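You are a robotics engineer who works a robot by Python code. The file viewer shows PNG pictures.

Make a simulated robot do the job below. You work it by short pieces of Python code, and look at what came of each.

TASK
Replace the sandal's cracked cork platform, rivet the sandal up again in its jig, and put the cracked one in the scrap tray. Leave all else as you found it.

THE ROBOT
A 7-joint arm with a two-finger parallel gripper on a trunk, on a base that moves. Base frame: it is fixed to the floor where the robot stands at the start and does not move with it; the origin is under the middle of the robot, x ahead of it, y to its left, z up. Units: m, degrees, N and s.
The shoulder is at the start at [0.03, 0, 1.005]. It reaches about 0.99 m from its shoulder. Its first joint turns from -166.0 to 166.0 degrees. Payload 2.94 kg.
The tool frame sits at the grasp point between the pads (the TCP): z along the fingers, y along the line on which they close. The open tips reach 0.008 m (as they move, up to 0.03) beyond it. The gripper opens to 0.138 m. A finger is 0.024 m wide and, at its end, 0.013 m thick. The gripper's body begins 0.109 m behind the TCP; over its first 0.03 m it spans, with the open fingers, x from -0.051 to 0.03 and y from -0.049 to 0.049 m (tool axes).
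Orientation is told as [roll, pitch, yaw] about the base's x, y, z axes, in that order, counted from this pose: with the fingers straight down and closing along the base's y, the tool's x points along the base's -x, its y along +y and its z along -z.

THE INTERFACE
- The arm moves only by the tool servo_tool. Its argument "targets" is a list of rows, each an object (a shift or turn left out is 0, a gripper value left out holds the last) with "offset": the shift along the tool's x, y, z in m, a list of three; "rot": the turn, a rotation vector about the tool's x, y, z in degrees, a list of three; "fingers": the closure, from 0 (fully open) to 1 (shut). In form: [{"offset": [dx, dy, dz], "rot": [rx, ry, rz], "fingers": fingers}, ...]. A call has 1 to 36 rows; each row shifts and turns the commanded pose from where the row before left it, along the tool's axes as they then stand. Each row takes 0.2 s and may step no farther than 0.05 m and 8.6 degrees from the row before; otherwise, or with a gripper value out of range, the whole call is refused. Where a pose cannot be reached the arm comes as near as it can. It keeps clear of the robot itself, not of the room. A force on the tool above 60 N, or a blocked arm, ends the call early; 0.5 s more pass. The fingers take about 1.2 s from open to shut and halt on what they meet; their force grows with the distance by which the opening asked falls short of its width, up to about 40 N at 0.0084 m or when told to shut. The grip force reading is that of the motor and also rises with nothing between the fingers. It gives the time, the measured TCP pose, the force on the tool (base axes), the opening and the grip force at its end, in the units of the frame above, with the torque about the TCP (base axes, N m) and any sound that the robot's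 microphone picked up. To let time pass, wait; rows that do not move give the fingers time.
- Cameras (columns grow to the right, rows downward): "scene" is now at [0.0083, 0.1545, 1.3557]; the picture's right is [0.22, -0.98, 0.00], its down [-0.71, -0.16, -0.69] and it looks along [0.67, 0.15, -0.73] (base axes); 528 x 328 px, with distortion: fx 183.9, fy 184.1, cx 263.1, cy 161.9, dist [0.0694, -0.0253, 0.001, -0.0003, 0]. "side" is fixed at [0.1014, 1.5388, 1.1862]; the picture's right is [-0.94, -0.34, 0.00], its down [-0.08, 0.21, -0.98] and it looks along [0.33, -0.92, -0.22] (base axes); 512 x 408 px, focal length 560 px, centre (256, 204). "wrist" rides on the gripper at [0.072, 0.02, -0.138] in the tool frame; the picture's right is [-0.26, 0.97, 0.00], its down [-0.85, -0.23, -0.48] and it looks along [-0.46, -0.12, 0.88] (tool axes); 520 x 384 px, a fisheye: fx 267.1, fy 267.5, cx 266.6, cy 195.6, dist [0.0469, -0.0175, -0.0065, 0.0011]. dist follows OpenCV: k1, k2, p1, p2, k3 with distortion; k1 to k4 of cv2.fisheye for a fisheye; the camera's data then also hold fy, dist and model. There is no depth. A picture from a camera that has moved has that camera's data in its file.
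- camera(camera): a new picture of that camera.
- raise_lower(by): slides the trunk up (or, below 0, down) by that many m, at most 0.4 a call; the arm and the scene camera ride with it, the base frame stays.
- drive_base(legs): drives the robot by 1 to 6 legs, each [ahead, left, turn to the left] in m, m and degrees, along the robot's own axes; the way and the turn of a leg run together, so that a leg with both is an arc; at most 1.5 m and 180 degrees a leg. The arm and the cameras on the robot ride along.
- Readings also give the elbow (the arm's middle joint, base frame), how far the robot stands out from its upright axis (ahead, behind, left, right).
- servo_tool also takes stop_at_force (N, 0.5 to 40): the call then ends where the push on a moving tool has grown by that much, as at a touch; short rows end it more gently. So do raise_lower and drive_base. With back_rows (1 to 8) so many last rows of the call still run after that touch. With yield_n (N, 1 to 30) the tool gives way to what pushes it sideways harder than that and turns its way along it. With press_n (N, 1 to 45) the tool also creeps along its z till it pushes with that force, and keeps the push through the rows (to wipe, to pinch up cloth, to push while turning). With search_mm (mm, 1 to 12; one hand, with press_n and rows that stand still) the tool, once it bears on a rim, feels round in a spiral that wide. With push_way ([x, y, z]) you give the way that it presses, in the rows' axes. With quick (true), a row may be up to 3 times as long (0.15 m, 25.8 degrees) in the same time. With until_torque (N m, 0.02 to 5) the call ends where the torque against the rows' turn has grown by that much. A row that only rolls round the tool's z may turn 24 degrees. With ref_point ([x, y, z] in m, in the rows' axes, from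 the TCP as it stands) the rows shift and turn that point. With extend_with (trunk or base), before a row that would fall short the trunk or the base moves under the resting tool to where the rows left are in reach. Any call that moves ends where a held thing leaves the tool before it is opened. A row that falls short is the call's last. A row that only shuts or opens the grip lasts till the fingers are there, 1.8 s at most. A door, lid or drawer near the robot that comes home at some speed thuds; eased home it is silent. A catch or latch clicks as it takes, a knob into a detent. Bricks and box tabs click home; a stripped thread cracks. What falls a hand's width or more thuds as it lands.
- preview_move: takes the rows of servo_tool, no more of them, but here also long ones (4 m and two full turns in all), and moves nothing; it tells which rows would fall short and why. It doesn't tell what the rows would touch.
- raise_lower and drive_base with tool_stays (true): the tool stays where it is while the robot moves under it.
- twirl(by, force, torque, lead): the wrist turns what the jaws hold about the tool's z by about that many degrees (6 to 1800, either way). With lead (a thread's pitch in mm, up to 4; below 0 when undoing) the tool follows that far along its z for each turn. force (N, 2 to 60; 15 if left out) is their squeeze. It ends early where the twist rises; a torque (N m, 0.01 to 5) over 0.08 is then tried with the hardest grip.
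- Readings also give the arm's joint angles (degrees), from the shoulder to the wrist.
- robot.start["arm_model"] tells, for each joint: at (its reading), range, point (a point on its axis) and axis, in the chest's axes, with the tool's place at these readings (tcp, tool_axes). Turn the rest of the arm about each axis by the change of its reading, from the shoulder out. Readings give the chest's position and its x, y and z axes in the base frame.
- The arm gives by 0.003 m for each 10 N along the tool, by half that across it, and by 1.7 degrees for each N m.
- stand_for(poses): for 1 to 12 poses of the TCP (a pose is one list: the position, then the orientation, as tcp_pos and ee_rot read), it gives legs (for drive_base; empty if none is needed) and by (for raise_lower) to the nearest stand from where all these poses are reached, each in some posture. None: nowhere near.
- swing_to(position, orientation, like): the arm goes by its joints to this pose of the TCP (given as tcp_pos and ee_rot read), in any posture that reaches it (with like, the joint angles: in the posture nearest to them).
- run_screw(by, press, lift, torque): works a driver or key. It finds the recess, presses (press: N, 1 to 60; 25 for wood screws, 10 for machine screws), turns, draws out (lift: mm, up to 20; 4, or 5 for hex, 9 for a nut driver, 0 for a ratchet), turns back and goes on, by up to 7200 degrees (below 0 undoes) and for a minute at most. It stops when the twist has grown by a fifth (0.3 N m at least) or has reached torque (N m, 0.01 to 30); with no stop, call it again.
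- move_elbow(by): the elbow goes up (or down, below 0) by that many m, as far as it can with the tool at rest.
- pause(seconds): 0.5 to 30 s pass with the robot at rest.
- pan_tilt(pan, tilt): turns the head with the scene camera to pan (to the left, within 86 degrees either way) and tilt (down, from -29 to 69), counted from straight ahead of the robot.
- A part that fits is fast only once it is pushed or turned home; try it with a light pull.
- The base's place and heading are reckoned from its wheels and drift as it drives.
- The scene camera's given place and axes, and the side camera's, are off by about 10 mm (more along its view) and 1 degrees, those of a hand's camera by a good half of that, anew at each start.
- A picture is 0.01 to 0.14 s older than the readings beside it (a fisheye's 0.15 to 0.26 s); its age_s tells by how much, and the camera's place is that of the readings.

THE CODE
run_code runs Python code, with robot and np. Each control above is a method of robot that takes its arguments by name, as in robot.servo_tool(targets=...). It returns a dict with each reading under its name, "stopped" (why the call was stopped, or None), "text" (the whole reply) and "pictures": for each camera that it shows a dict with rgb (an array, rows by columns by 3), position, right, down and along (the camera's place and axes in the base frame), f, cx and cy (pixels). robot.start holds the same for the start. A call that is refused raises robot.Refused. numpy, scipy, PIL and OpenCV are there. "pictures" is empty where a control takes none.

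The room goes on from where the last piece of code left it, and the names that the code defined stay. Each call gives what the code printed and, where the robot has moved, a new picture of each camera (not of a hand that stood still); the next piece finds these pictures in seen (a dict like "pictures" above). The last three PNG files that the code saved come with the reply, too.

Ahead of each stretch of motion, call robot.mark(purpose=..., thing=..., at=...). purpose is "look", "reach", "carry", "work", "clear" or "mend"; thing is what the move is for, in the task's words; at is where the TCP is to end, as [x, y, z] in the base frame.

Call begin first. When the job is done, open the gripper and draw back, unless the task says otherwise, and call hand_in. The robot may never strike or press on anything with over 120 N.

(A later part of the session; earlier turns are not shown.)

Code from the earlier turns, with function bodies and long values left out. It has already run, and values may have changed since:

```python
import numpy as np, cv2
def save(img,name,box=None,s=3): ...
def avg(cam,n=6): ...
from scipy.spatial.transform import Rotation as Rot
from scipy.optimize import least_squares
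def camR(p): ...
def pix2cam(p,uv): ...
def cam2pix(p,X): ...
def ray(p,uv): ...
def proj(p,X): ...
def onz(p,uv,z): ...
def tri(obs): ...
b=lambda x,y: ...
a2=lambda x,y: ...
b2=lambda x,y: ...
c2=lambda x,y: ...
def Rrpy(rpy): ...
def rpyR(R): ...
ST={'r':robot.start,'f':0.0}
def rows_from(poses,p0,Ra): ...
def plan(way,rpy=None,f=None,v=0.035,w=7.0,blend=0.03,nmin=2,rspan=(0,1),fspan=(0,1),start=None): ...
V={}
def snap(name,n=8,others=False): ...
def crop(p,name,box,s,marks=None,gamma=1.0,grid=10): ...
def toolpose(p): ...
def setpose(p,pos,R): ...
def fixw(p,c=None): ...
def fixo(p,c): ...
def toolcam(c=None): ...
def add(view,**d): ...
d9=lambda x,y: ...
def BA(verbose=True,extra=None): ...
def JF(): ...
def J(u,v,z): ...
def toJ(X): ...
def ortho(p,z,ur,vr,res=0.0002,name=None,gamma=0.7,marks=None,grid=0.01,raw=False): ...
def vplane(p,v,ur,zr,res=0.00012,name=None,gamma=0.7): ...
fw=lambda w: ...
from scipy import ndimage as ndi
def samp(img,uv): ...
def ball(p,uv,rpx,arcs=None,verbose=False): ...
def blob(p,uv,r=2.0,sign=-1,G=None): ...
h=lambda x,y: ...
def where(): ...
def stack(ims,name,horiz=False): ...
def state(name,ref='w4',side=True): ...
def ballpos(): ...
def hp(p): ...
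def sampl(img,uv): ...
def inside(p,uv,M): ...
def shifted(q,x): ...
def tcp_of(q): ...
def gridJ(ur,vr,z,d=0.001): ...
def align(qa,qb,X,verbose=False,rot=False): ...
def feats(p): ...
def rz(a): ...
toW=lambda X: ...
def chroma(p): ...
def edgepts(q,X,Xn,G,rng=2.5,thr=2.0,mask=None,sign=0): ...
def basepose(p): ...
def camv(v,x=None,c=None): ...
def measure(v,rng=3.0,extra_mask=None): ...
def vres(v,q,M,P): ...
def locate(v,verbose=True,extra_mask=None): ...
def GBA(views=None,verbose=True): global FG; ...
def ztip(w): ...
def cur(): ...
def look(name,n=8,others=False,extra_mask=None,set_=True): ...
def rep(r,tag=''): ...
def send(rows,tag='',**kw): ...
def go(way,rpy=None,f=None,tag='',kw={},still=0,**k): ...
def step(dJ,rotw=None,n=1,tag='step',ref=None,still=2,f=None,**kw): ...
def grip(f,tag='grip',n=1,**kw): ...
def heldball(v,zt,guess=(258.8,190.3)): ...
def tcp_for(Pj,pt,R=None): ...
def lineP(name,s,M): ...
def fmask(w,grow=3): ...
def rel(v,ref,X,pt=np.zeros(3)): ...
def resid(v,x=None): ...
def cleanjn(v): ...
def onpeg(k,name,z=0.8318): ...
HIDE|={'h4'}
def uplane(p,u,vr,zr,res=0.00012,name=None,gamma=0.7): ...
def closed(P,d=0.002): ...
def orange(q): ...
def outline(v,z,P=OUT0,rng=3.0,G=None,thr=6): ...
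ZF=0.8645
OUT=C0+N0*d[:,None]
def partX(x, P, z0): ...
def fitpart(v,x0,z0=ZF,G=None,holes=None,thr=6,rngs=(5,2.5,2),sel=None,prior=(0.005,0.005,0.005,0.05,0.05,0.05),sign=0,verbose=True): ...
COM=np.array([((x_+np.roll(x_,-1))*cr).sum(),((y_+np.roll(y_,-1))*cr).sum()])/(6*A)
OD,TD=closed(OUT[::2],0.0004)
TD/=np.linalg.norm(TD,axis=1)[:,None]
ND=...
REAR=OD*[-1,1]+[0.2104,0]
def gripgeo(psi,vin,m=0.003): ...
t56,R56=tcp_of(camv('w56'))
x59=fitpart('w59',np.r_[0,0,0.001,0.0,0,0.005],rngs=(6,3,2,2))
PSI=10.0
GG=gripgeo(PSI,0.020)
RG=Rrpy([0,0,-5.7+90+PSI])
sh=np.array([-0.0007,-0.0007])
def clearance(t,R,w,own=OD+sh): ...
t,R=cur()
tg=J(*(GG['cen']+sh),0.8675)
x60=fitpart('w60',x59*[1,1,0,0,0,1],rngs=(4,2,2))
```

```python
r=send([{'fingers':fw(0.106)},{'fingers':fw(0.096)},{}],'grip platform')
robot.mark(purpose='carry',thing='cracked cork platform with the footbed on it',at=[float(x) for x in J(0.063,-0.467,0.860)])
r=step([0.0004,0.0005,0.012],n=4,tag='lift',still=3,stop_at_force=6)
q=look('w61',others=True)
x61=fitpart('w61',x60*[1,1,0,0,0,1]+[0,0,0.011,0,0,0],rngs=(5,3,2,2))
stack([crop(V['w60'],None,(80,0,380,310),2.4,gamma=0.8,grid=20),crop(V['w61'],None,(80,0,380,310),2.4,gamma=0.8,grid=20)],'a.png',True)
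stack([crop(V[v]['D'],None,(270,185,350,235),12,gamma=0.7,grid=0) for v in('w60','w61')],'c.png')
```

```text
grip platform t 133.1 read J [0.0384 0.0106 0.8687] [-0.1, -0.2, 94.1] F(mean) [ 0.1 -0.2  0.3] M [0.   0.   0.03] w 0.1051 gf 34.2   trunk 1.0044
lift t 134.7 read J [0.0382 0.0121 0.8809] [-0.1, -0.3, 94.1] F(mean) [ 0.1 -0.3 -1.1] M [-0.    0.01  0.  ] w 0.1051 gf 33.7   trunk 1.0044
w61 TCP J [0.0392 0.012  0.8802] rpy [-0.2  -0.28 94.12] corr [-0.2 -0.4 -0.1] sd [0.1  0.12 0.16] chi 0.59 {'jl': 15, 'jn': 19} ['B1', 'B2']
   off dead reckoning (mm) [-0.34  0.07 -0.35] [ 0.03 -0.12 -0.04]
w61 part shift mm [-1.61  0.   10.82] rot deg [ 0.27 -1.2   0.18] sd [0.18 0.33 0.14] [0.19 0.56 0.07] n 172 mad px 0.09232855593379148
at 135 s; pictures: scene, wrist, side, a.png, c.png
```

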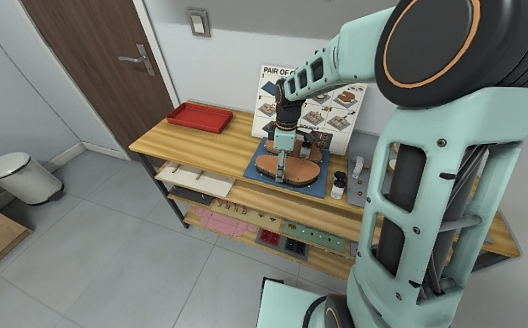

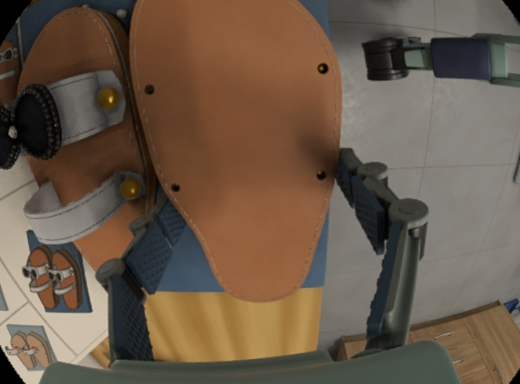

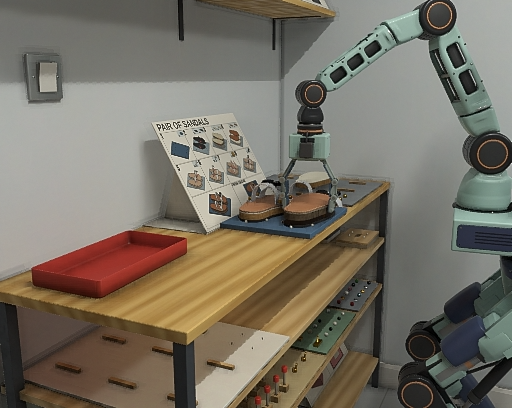

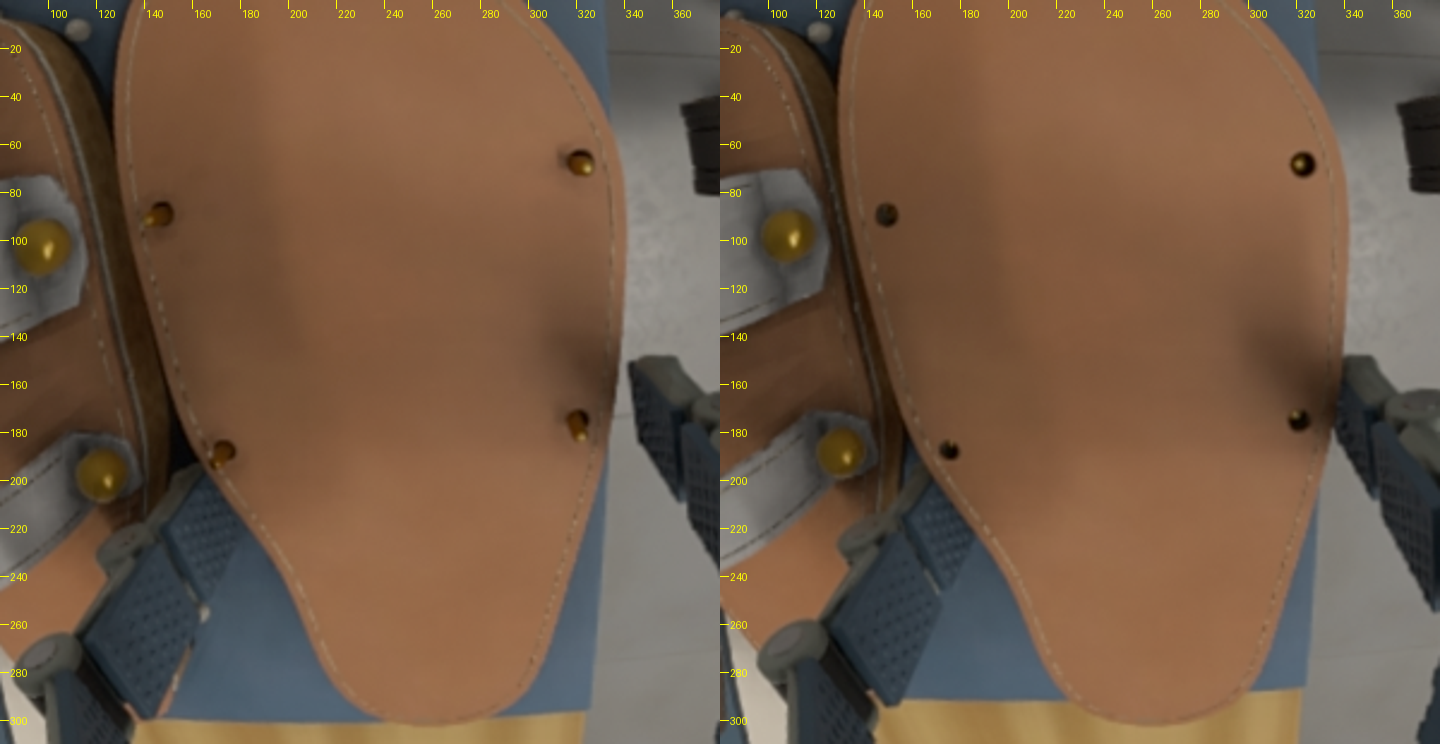

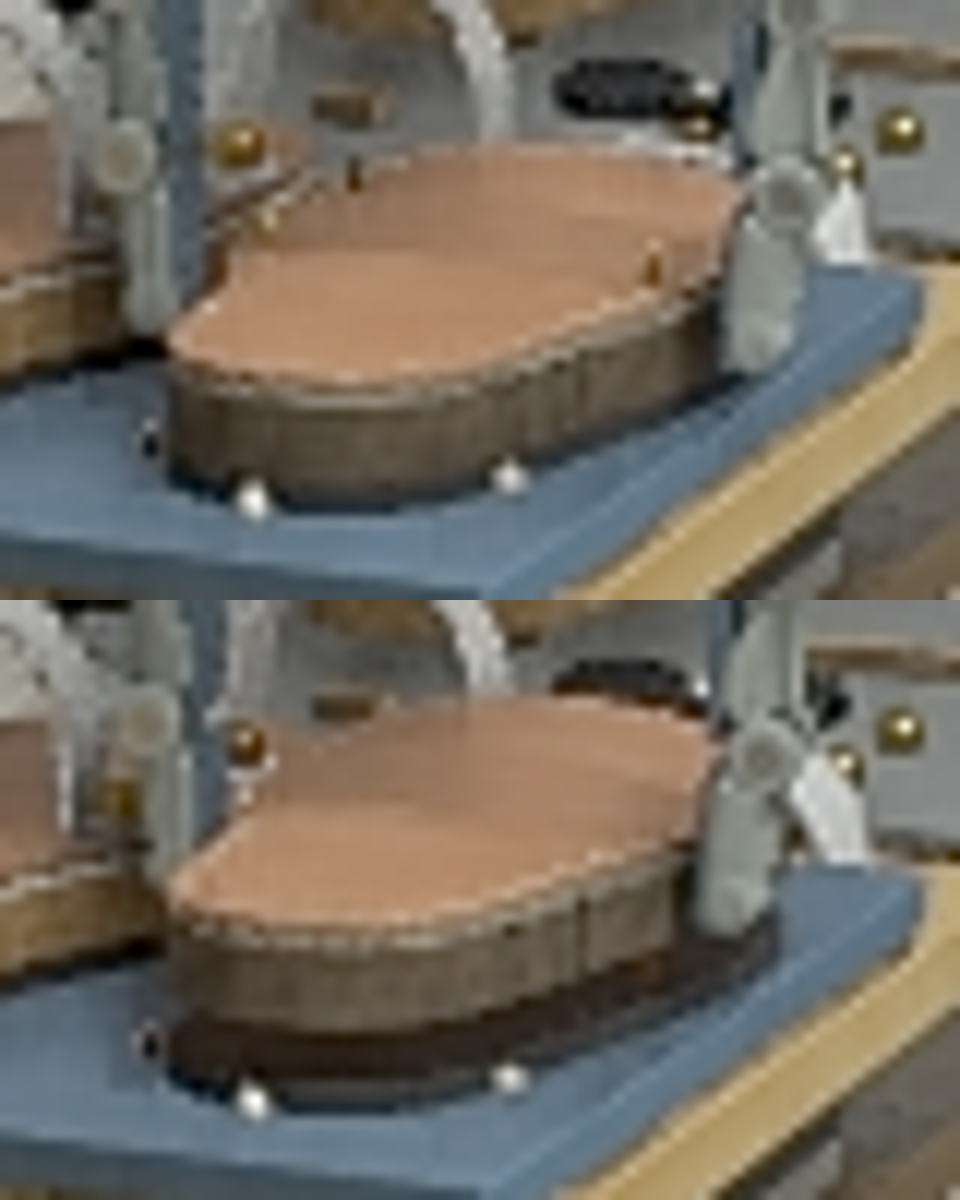

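```python
r=step([0,0,0.027],n=6,tag='lift',still=3,stop_at_force=4)
q=look('w62',others=True)
x62=fitpart('w62',x61+[0,0,0.027,0,0,0],rngs=(5,3,2,2))
stack([crop(V['w61'],None,(80,0,380,310),2.4,gamma=0.8,grid=20),crop(V['w62'],None,(80,0,380,310),2.4,gamma=0.8,grid=20)],'a.png',True)
stack([crop(V[v]['D'],None,(270,180,350,235),12,gamma=0.6,grid=0) for v in('w62',)],'c.png')
```

```text
lift t 136.7 read J [0.0381 0.012  0.9065] [-0.1, -0.3, 94.1] F(mean) [ 0.  -0.6 -1.5] M [0.05 0.01 0.03] w 0.1051 gf 33.4   trunk 1.0044
w62 TCP J [0.0379 0.0124 0.9065] rpy [-0.1  -0.22 94.17] corr [0.6 0.  0. ] sd [0.17 0.52 0.51] chi 0.66 {'jl': 9, 'jn': 9} []
   off dead reckoning (mm) [-1.25  0.33 -0.69] [-0.06  0.1   0.05]
w62 part shift mm [-2.78  0.59 37.05] rot deg [ 0.05 -0.78  0.16] sd [0.19 0.24 0.13] [0.14 0.56 0.05] n 174 mad px 0.10702758491179983
at 137 s; pictures: scene, wrist, side, a.png, c.png
```

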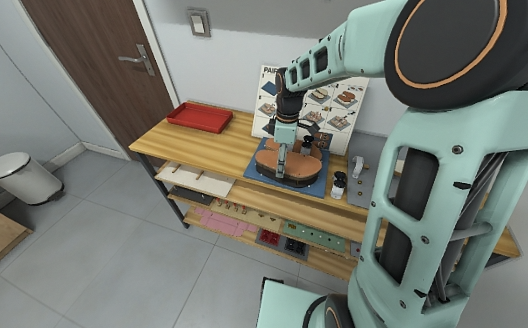

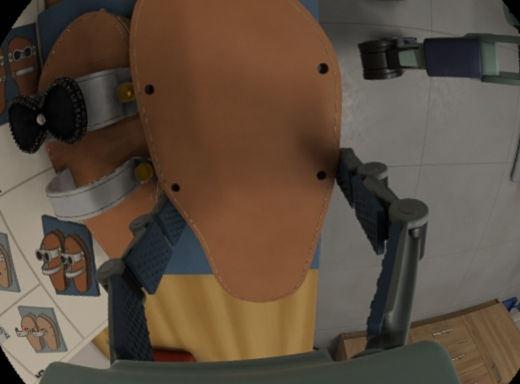

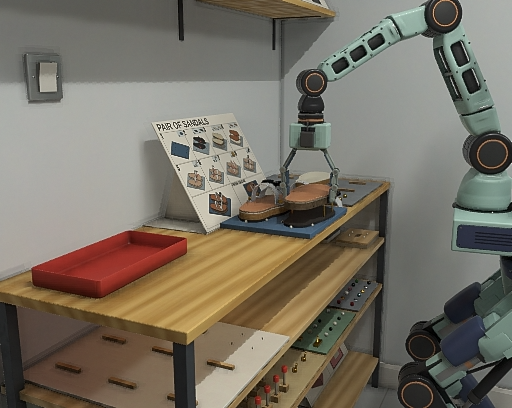

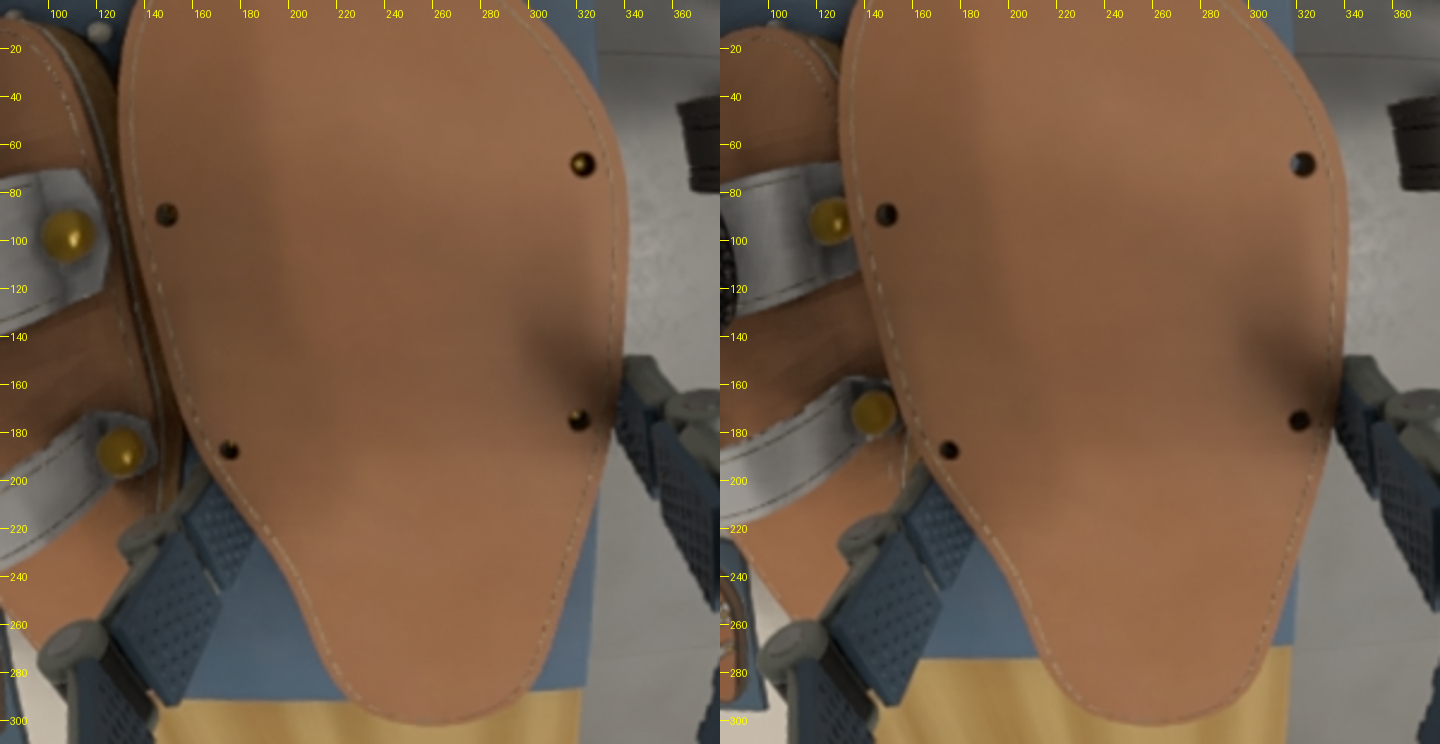

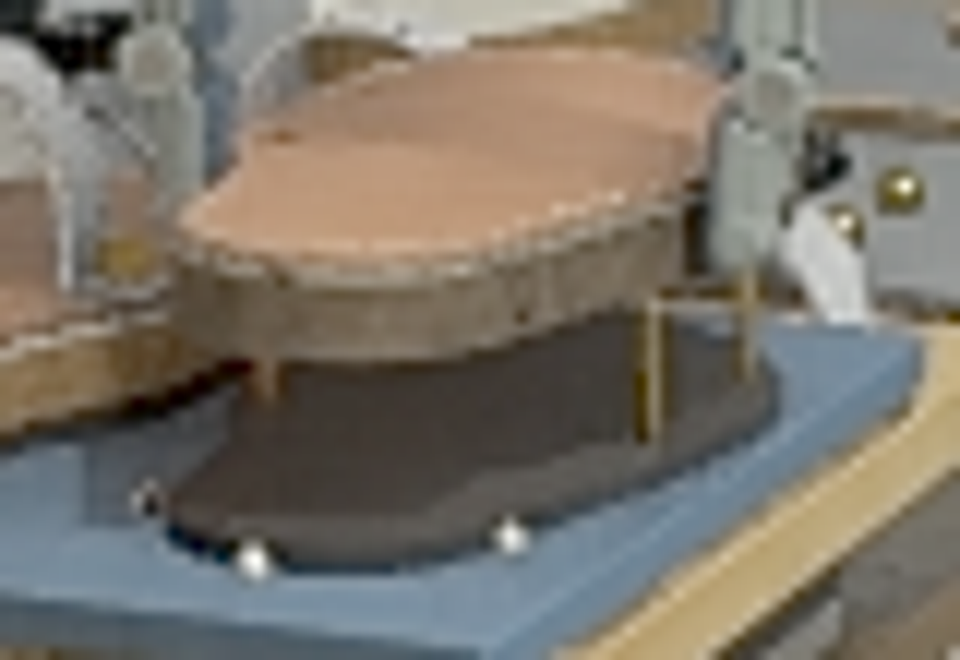

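```python
t,R=cur()
r=go([J(0.038,0.012,0.925),J(0.040,-0.15,0.925),J(0.055,-0.468,0.922),J(0.055,-0.468,0.872)],RG,tag='carry old platform',blend=0.04,v=0.035,still=3)
q=look('w63',others=True)
x63=fitpart('w63',x62*[0,0,0,1,1,1]+np.r_[x62[:3]+toJ(cur()[0])-toJ(t),0,0,0],rngs=(5,3,2,2))
crop(V['w63'],'a.png',(0,0,520,384),2.5,gamma=0.8,grid=20)
crop(V['w63']['D'],'c.png',(260,150,400,240),9,gamma=0.7,grid=0)
```

```text
carry old platform t 140.8 read J [ 0.0562 -0.4689  0.8719] [0.1, -0.2, 94.3] F(mean) [ 0.4 -0.  -1.2] M [ 0.01 -0.01  0.02] w 0.1051 gf 33.3   trunk 1.0044
w63 TCP J [ 0.0569 -0.4695  0.8711] rpy [ 0.16 -0.   94.1 ] corr [ 0.  -1.  -0.5] sd [0.13 0.72 0.43] chi 0.8 {'ml': 14, 'mn': 20} ['K3', 'K2', 'K4']
   off dead reckoning (mm) [ 1.9  -1.38 -0.9 ] [-0.01  0.16 -0.2 ]
w63 part shift mm [  15.99 -482.33    1.99] rot deg [ 0.56 -0.66  0.42] sd [0.18 0.22 0.13] [0.11 0.52 0.04] n 200 mad px 0.14164114014753038
at 141 s; pictures: scene, wrist, side, a.png, c.png
```

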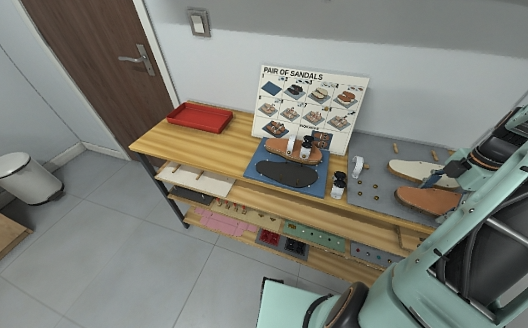

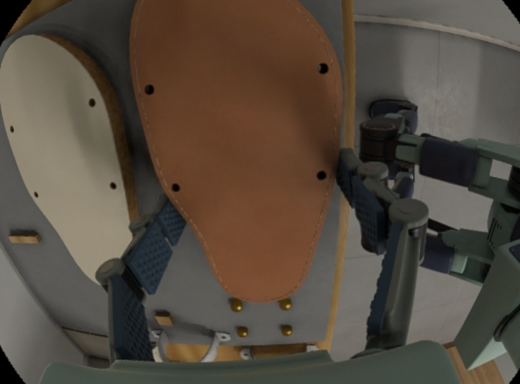

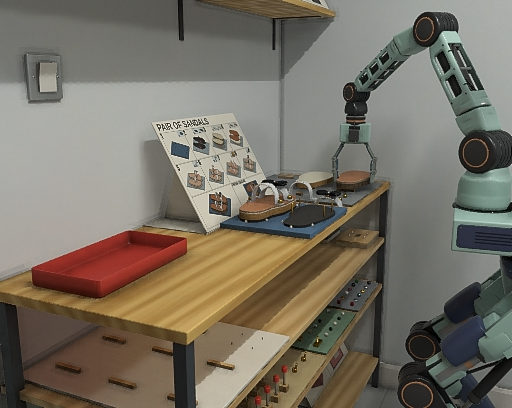

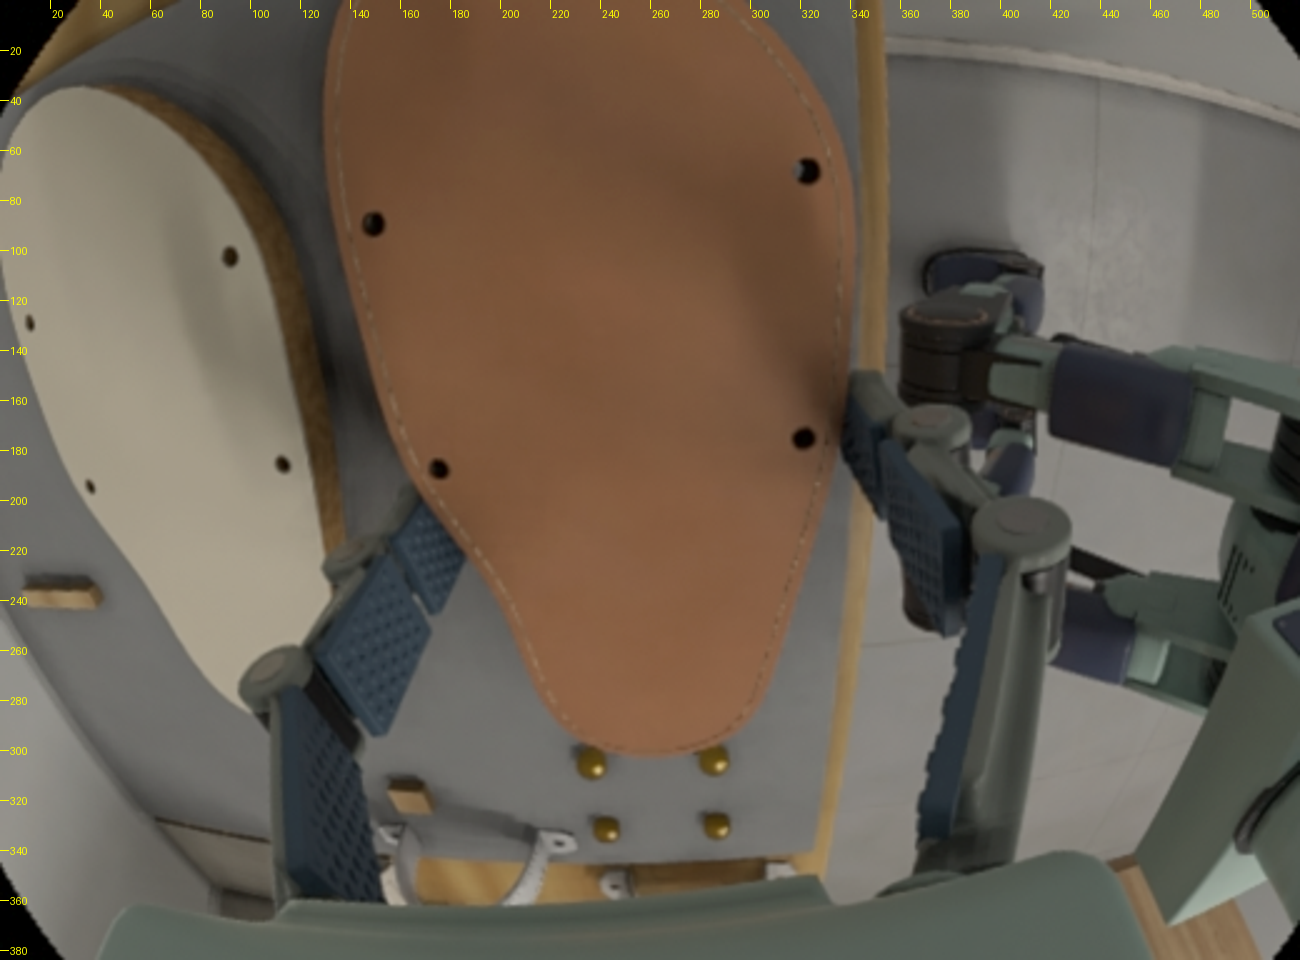

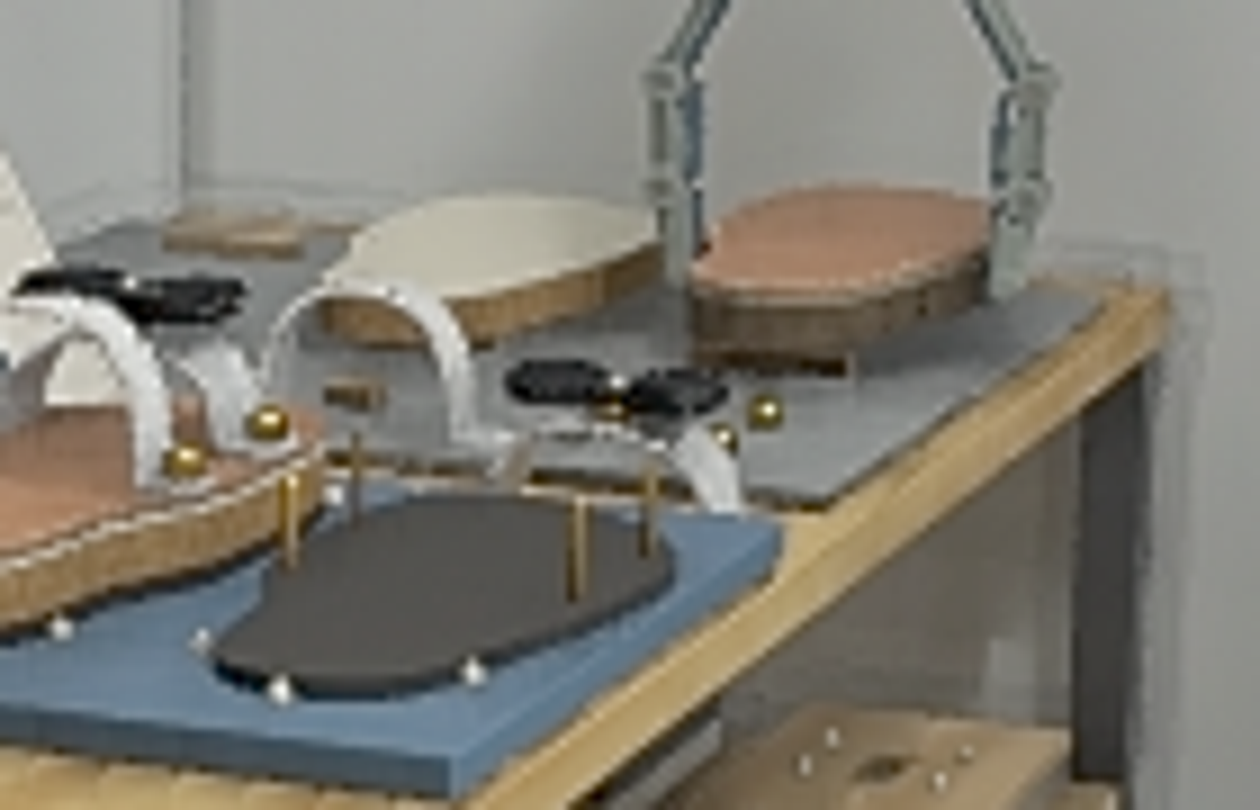

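```python
r=step([0,0,-0.014],n=7,tag='touch down',still=0,stop_at_force=2.5)
q=look('w64',others=True)
x64=fitpart('w64',x63+[0,0,-0.011,0,0,0],rngs=(5,3,2,2))
crop(V['w64'],'a.png',(0,0,260,300),4,gamma=0.8,grid=20)
crop(V['w64']['D'],'c.png',(290,150,400,210),11,gamma=0.7,grid=0)
```

```text
touch down t 142.7 read J [ 0.0561 -0.4704  0.8614] [0.1, -0.2, 94.3] F [-0.1  0.2 -0.1] M [-0.03 -0.03  0.01] w 0.1051 gf 33.6 STOP: stopped in row 7: the force on the tool changed by as much as was asked; the commanded pose now lies on the row's line, as far along as the tool got  trunk 1.0044
w64 TCP J [ 0.057  -0.47    0.8617] rpy [ 0.11 -0.13 94.16] corr [ 0.6 -1.2 -0.1] sd [0.12 0.42 0.26] chi 0.72 {'mn': 20} ['ph3', 'K3', 'K2', 'K4']
   off dead reckoning (mm) [ 0.74 -1.15 -0.1 ] [-0.03  0.   -0.06]
w64 part shift mm [  16.29 -482.6    -7.22] rot deg [ 0.68 -0.21  0.41] sd [0.18 0.2  0.13] [0.1  0.52 0.04] n 208 mad px 0.14174415737761084
at 143 s; pictures: scene, wrist, side, a.png, c.png
```

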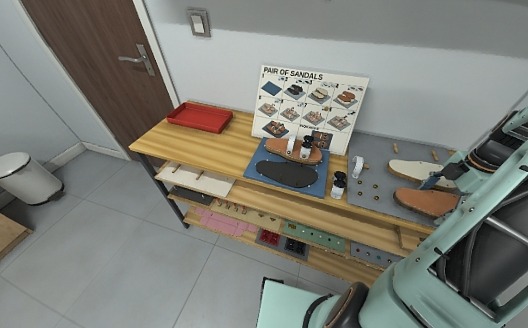

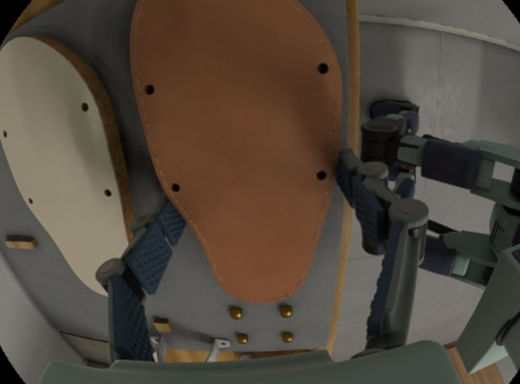

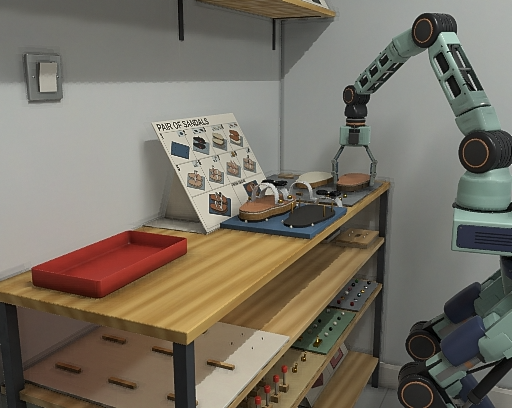

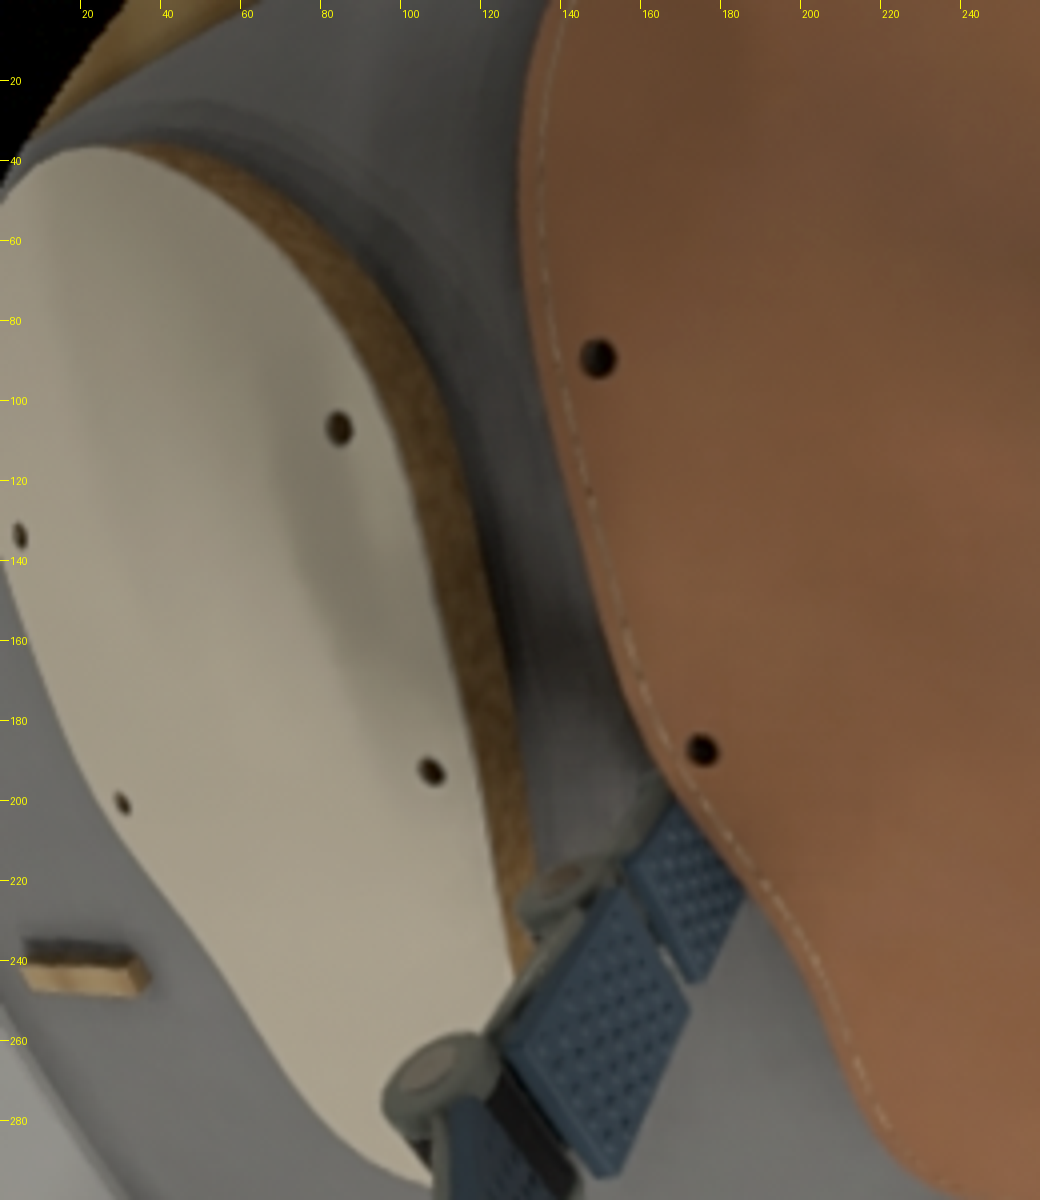

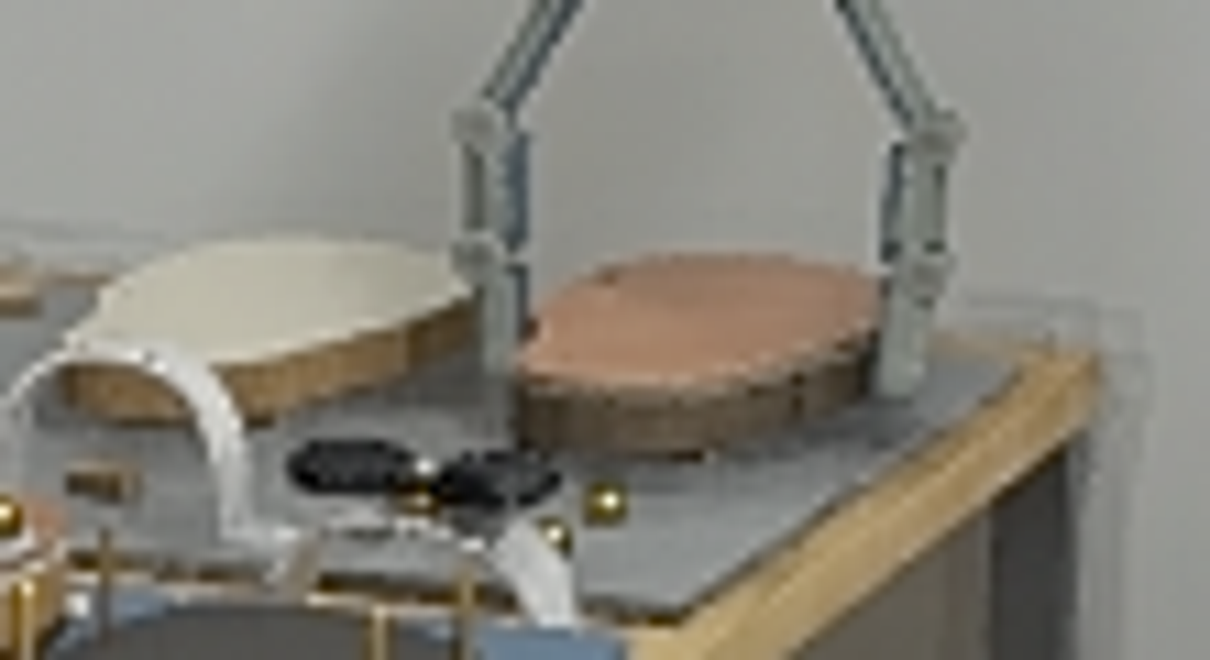

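```python
def hole(q,uv,G=None,rpx=None,arcs=None):
    """centre of a dark hole from its rim: ellipse fit to the edge"""
    G=q['rgb'][...,0].astype(float) if G is None else G; c=np.array(uv,float); C=ndi.spline_filter(G,3); r0=rpx or 4.0
    ang=np.radians(np.arange(0,360,10)); rad=np.full(len(ang),r0)
    for it in range(4):
        E=[]
        for a,r_ in zip(ang,rad):
            rr=np.arange(max(0.3,r_-2.2),r_+2.2,0.1); d=np.array([np.cos(a),np.sin(a)]); s=ndi.map_coordinates(C,((c+rr[:,None]*d)-.5).T[::-1],order=3,prefilter=False,mode='nearest'); g=np.gradient(s); E.append(c+rr[g.argmax()]*d)
        E=np.array(E)
        def f(x): D=E-x[:2]; a=np.arctan2(D[:,1],D[:,0]); return np.linalg.norm(D,axis=1)-(x[2]+x[3]*np.cos(2*a)+x[4]*np.sin(2*a))
        s=least_squares(f,[*c,r0,0,0],loss='cauchy',f_scale=0.15); c=s.x[:2]; rad=s.x[2]+s.x[3]*np.cos(2*ang)+s.x[4]*np.sin(2*ang)
    return c,s.x[2]+np.hypot(s.x[3],s.x[4]),np.median(np.abs(s.fun))
FH={}
for v in ('w61','w62','w63','w64'):
    q=camv(v); FH[v]=[hole(q,g) for g in ((321.5,175),(322.5,68),(175.5,187.3),(149.3,89.5))]; print(v,[(c.round(2),round(r,2),round(e,2)) for c,r,e in FH[v]])
q=camv('w64'); X=toJ(onz(q,np.array([h[0] for h in FH['w64']]),ZF+x64[2])); print(X,np.linalg.norm(X[0]-X[2]),np.linalg.norm(X[1]-X[3]),np.linalg.norm(X[0]-X[1]))
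for v,gs in (('w63',((113,185.5),(92,102.5),(36,194.5),(12,129))),('w64',((107.7,192.7),(84.7,107),(30.6,200.7),(5,133.7)))):
    q=camv(v); H=[hole(q,g,rpx=3) for g in gs[:2]]+[blob(q,g,2.5) for g in gs[2:]]; print(v,toJ(onz(q,np.array([h[0] for h in H]),0.8535)))
sh_=np.array([0.1586-0.001,-0.4787+0.0005])
ortho(camv('w63'),0.8535,(0.12,0.28),(-0.63,-0.35),res=0.0002,name='a.png',marks=OUT+sh_)
```

```text
w61 [(array([321.31, 175.22]), np.float64(4.59), np.float64(0.1)), (array([322.94,  68.57]), np.float64(5.32), np.float64(0.01)), (array([175.43, 187.67]), np.float64(4.3), np.float64(0.14)), (array([149.48,  89.64]), np.float64(5.0), np.float64(0.1))]
w62 [(array([321.55, 175.5 ]), np.float64(4.57), np.float64(0.09)), (array([322.97,  68.56]), np.float64(5.41), np.float64(0.07)), (array([175.46, 187.77]), np.float64(4.25), np.float64(0.08)), (array([149.39,  89.69]), np.float64(4.99), np.float64(0.1))]
w63 [(array([321.56, 175.59]), np.float64(4.62), np.float64(0.08)), (array([323.03,  68.53]), np.float64(5.31), np.float64(0.09)), (array([175.48, 187.75]), np.float64(4.27), np.float64(0.09)), (array([149.36,  89.7 ]), np.float64(5.05), np.float64(0.08))]
w64 [(array([321.59, 175.54]), np.float64(4.61), np.float64(0.09)), (array([322.83,  68.4 ]), np.float64(5.31), np.float64(0.06)), (array([175.57, 187.73]), np.float64(4.2), np.float64(0.06)), (array([149.47,  89.72]), np.float64(4.97), np.float64(0.09))]
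[[ 0.0169 -0.4816  0.8573]
 [ 0.0155 -0.542   0.8573]
 [ 0.1051 -0.4809  0.8573]
 [ 0.1078 -0.5409  0.8573]] 0.08818557531925401 0.09226494217584807 0.06041436957689159
w63 [[ 0.1589 -0.48    0.8535]
 [ 0.1567 -0.54    0.8535]
 [ 0.2465 -0.4809  0.8535]
 [ 0.2484 -0.5406  0.8535]]
w64 [[ 0.1585 -0.4796  0.8535]
 [ 0.1564 -0.5394  0.8535]
 [ 0.2458 -0.4799  0.8535]
 [ 0.2475 -0.5397  0.8535]]
at 143 s; pictures: a.png
```

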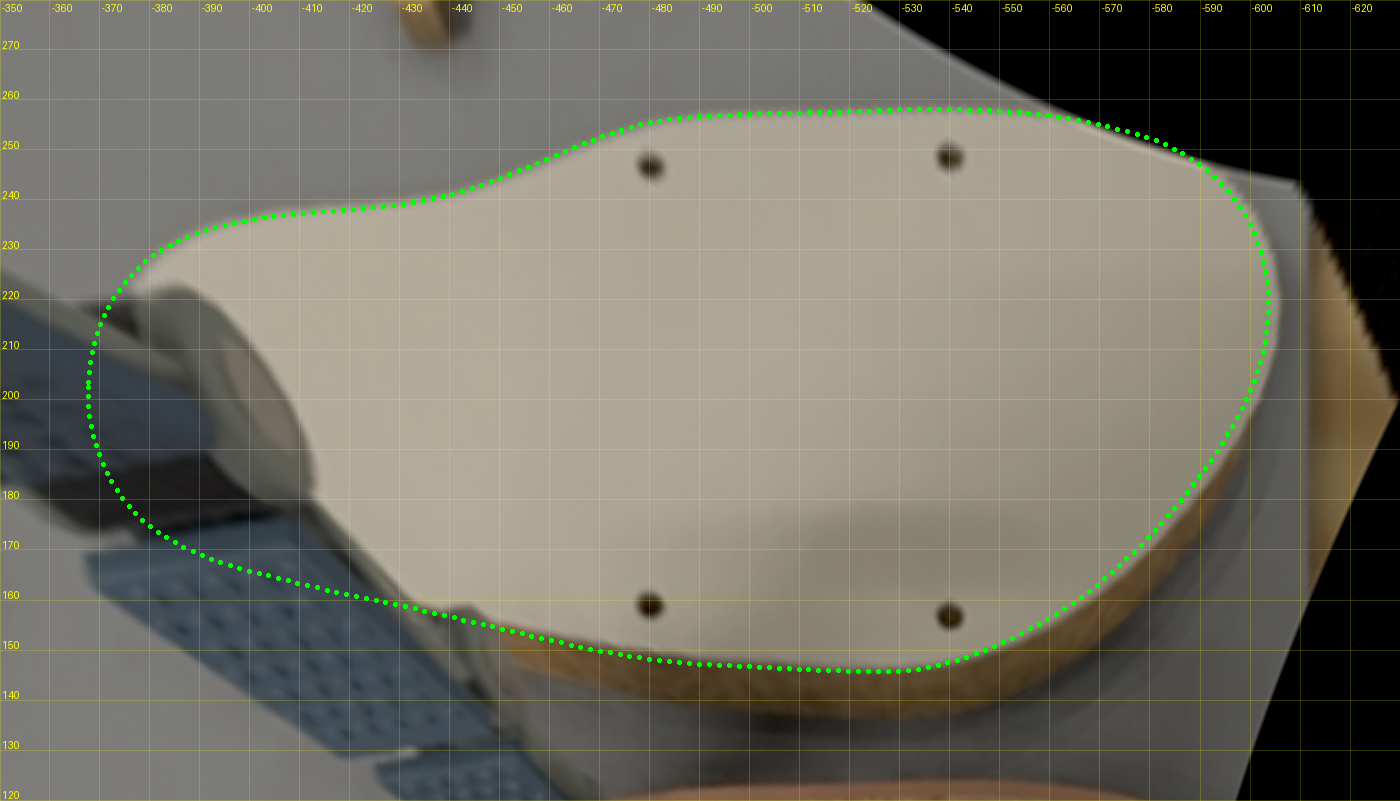

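```python
t,R=cur()
robot.mark(purpose='clear',thing='cracked cork platform',at=[float(x) for x in t+[0,0,0.03]])
r=grip(fw(0.115),'release')
for i,k in enumerate(['ph1','ph2','ph3','ph4']): HIDE.add(k)
robot.mark(purpose='reach',thing='new cork platform',at=[float(x) for x in J(0.1975,-0.4682,0.861)])
r=go([t+[0,0,0.036],J(0.1975,-0.4682,0.898),J(0.1975,-0.4682,0.884)],RG,tag='to new platform',blend=0.014,v=0.03,still=3)
q=look('w65',others=True)
crop(V['w65'],'a.png',(0,0,520,384),2.5,gamma=0.8,grid=20)
crop(V['w65']['D'],'c.png',(280,150,400,210),10,gamma=0.7,grid=0)
```

```text
release t 143.4 read J [ 0.0562 -0.4704  0.8614] [0.1, -0.2, 94.3] F(mean) [ 0.1 -0.2 -0.3] M [-0.02 -0.   -0.01] w 0.1153 gf 0.0   trunk 1.0044
to new platform t 145.6 read J [ 0.1994 -0.4671  0.8835] [0.0, 0.2, 94.6] F(mean) [ 0.1 -0.3 -0.3] M [ 0.   -0.04 -0.02] w 0.1153 gf 0.0   trunk 1.0044
w65 TCP J [ 0.2017 -0.4659  0.8819] rpy [-0.17  0.36 94.6 ] corr [ 2.2 -0.  -1.2] sd [0.55 0.68 0.49] chi 0.99 {'ml': 8, 'mn': 8} []
   off dead reckoning (mm) [ 4.18  2.31 -2.1 ] [-0.35 -0.2   0.3 ]
at 146 s; pictures: scene, wrist, side, a.png, c.png
```

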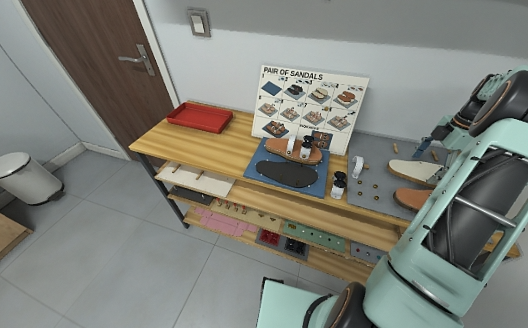

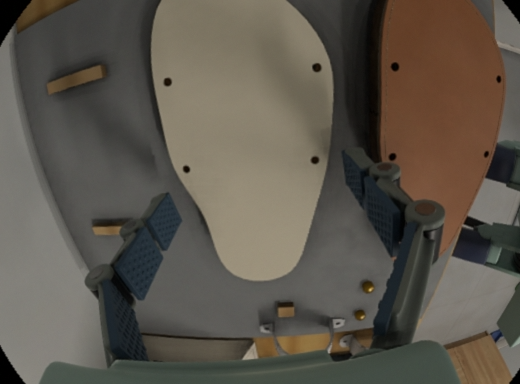

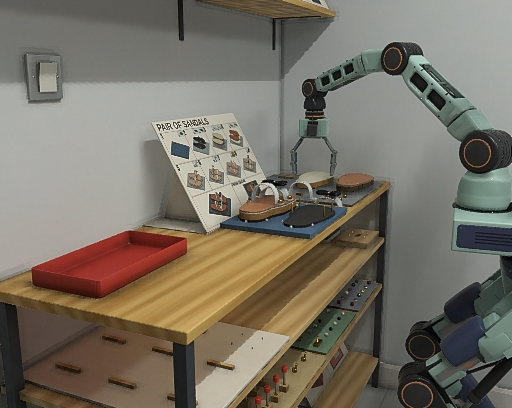

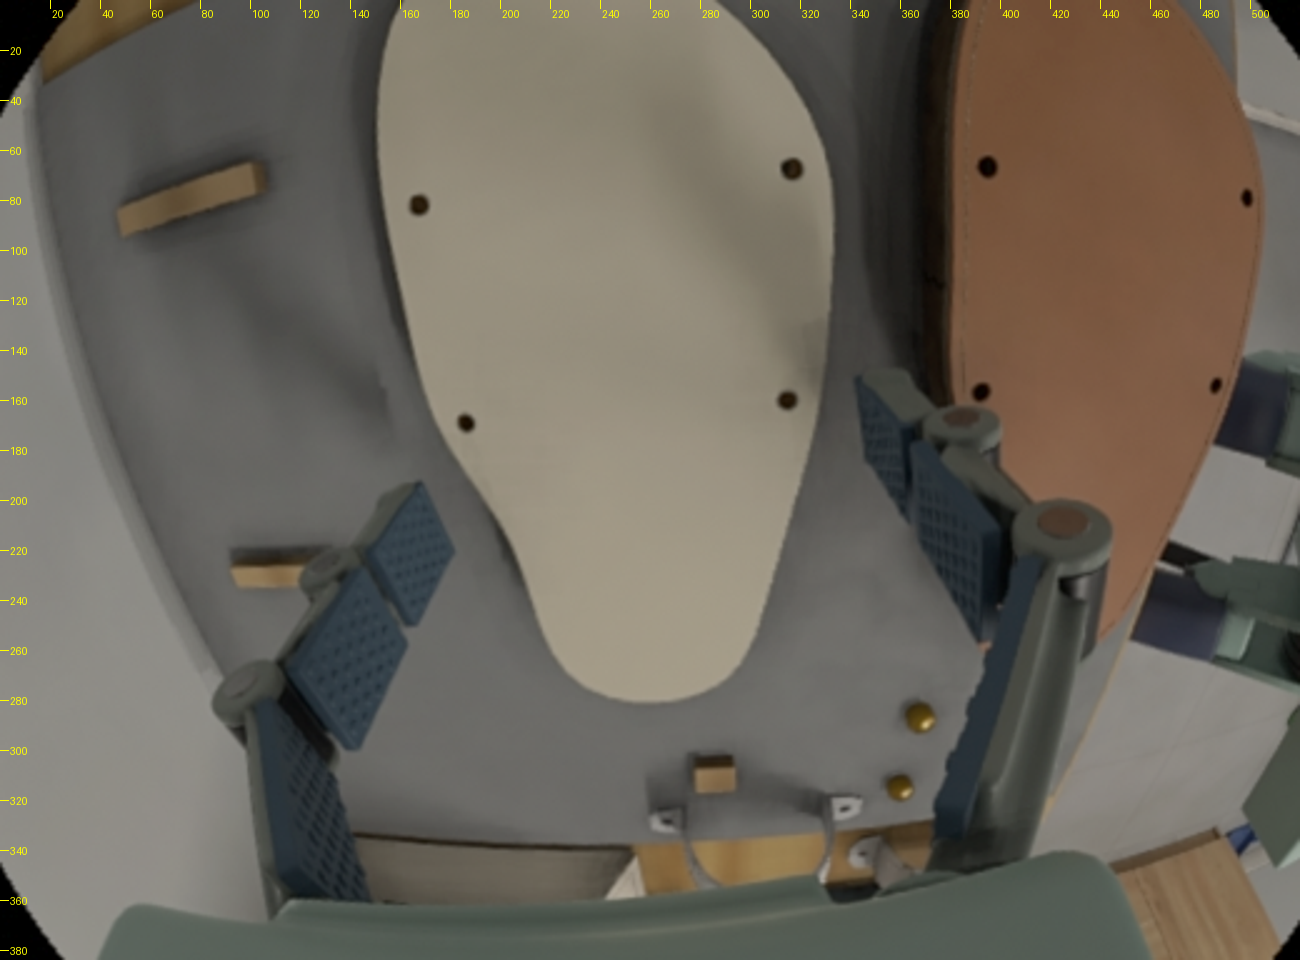

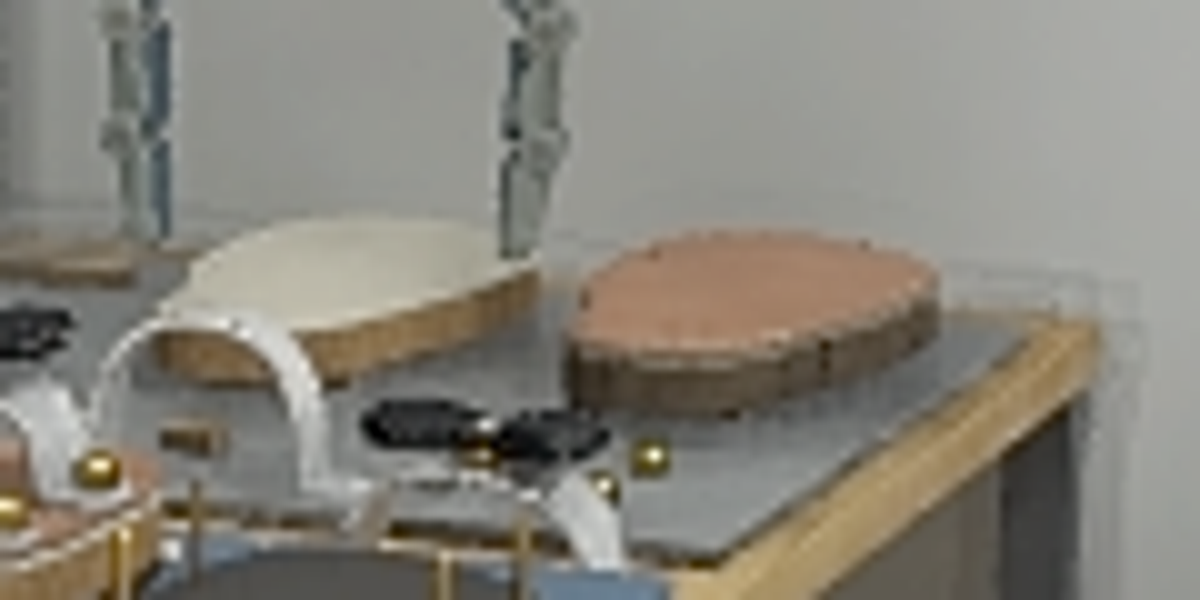

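```python
q=camv('w65')
Hn=np.array([hole(q,g,rpx=4)[0] for g in ((314.8,160),(316.7,67.3),(186.2,169),(167.4,82))])
Ho=np.array([hole(q,g,rpx=3.5)[0] for g in ((392.2,156.5),(395,66.5))]); Ho=np.r_[np.array([blob(q,g,2.8)[0] for g in ((486.2,154),(498.4,79))]),Ho]
# hole pattern from the held footbed (level, 4 mm under the TCP)
q4=camv('w64'); HPo=toJ(onz(q4,np.mean([[h[0] for h in FH[v]] for v in ('w62','w63','w64')],0),0.8573))[:,:2]; HP=HPo-x64[:2]
print('pattern',HP)
def pnp(q,px,P,z0,free_tilt=True):
    c=P.mean(0); P3=np.c_[P-c,np.zeros(len(P))]; X0=toJ(onz(q,px,z0)).mean(0)
    X=lambda x:Rot.from_rotvec(x[3:]).apply(P3)+x[:3]
    f=lambda x:np.r_[((proj(q,toW(X(x)))-px)/0.12).ravel(),x[3:5]/(0.02 if free_tilt else 0.002)]
    s=least_squares(f,np.r_[X0,0,0,0],x_scale=1e-3); sd=np.sqrt(np.diag(np.linalg.inv(s.jac.T@s.jac)))
    print('centre',s.x[:3],'rot',np.degrees(s.x[3:]).round(2),'sd',(sd[:3]*1000).round(2),np.degrees(sd[3:]).round(2),'res px',(s.fun[:-2]*0.12).round(2)); return s.x,X(s.x)
xn,Xn=pnp(q,Hn,HP,0.8535,False); xo,Xo=pnp(q,Ho,HP,0.8575,False); print(Xn,Xo,HPo)
pnp(q,Hn,HP,0.8535); pnp(q,Ho,HP,0.8575)
t,R=tcp_of(q); print('hand minus hole centre now',toJ(t)-xn[:3]); t4,R4=tcp_of(q4); print('with the old stack',toJ(t4)-np.r_[HPo.mean(0),0.8573],rpyR(R4))
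crop(V['w65'],'a.png',(350,60,420,160),12,gamma=0.5)
```

```text
pattern [[ 0.0006  0.001 ]
 [-0.0008 -0.0593]
 [ 0.0888  0.0017]
 [ 0.0915 -0.0583]]
centre [ 0.2056 -0.5079  0.8522] rot [ 0.02 -0.07 -0.62] sd [0.05 0.05 0.13] [0.1  0.1  0.04] res px [-0.    0.09  0.01 -0.06  0.02 -0.11 -0.02  0.08]
centre [ 0.0639 -0.51    0.8564] rot [-0.02 -0.05 -0.02] sd [0.13 0.06 0.19] [0.09 0.08 0.05] res px [ 0.07 -0.04 -0.02  0.07 -0.02 -0.02 -0.03 -0.  ]
[[ 0.1615 -0.4777  0.8521]
 [ 0.1594 -0.538   0.8521]
 [ 0.2497 -0.4779  0.8522]
 [ 0.2518 -0.5379  0.8522]] [[ 0.0195 -0.4802  0.8564]
 [ 0.0181 -0.5406  0.8564]
 [ 0.1077 -0.4795  0.8565]
 [ 0.1104 -0.5395  0.8565]] [[ 0.0169 -0.4816]
 [ 0.0155 -0.5419]
 [ 0.1051 -0.4809]
 [ 0.1078 -0.5409]]
centre [ 0.2056 -0.5079  0.8521] rot [ 0.14 -0.39 -0.65] sd [0.06 0.05 0.14] [0.23 0.25 0.05] res px [-0.01 -0.    0.02 -0.02 -0.03 -0.02  0.02  0.04]
centre [ 0.064  -0.51    0.8565] rot [-0.06 -0.12 -0.02] sd [0.15 0.06 0.22] [0.16 0.13 0.06] res px [ 0.04 -0.06 -0.01  0.06 -0.02  0.02  0.   -0.02]
hand minus hole centre now [-0.004   0.042   0.0297]
with the old stack [-0.0043  0.0413  0.0044] [ 0.1077 -0.1332 94.1589]
at 146 s; pictures: a.png
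```

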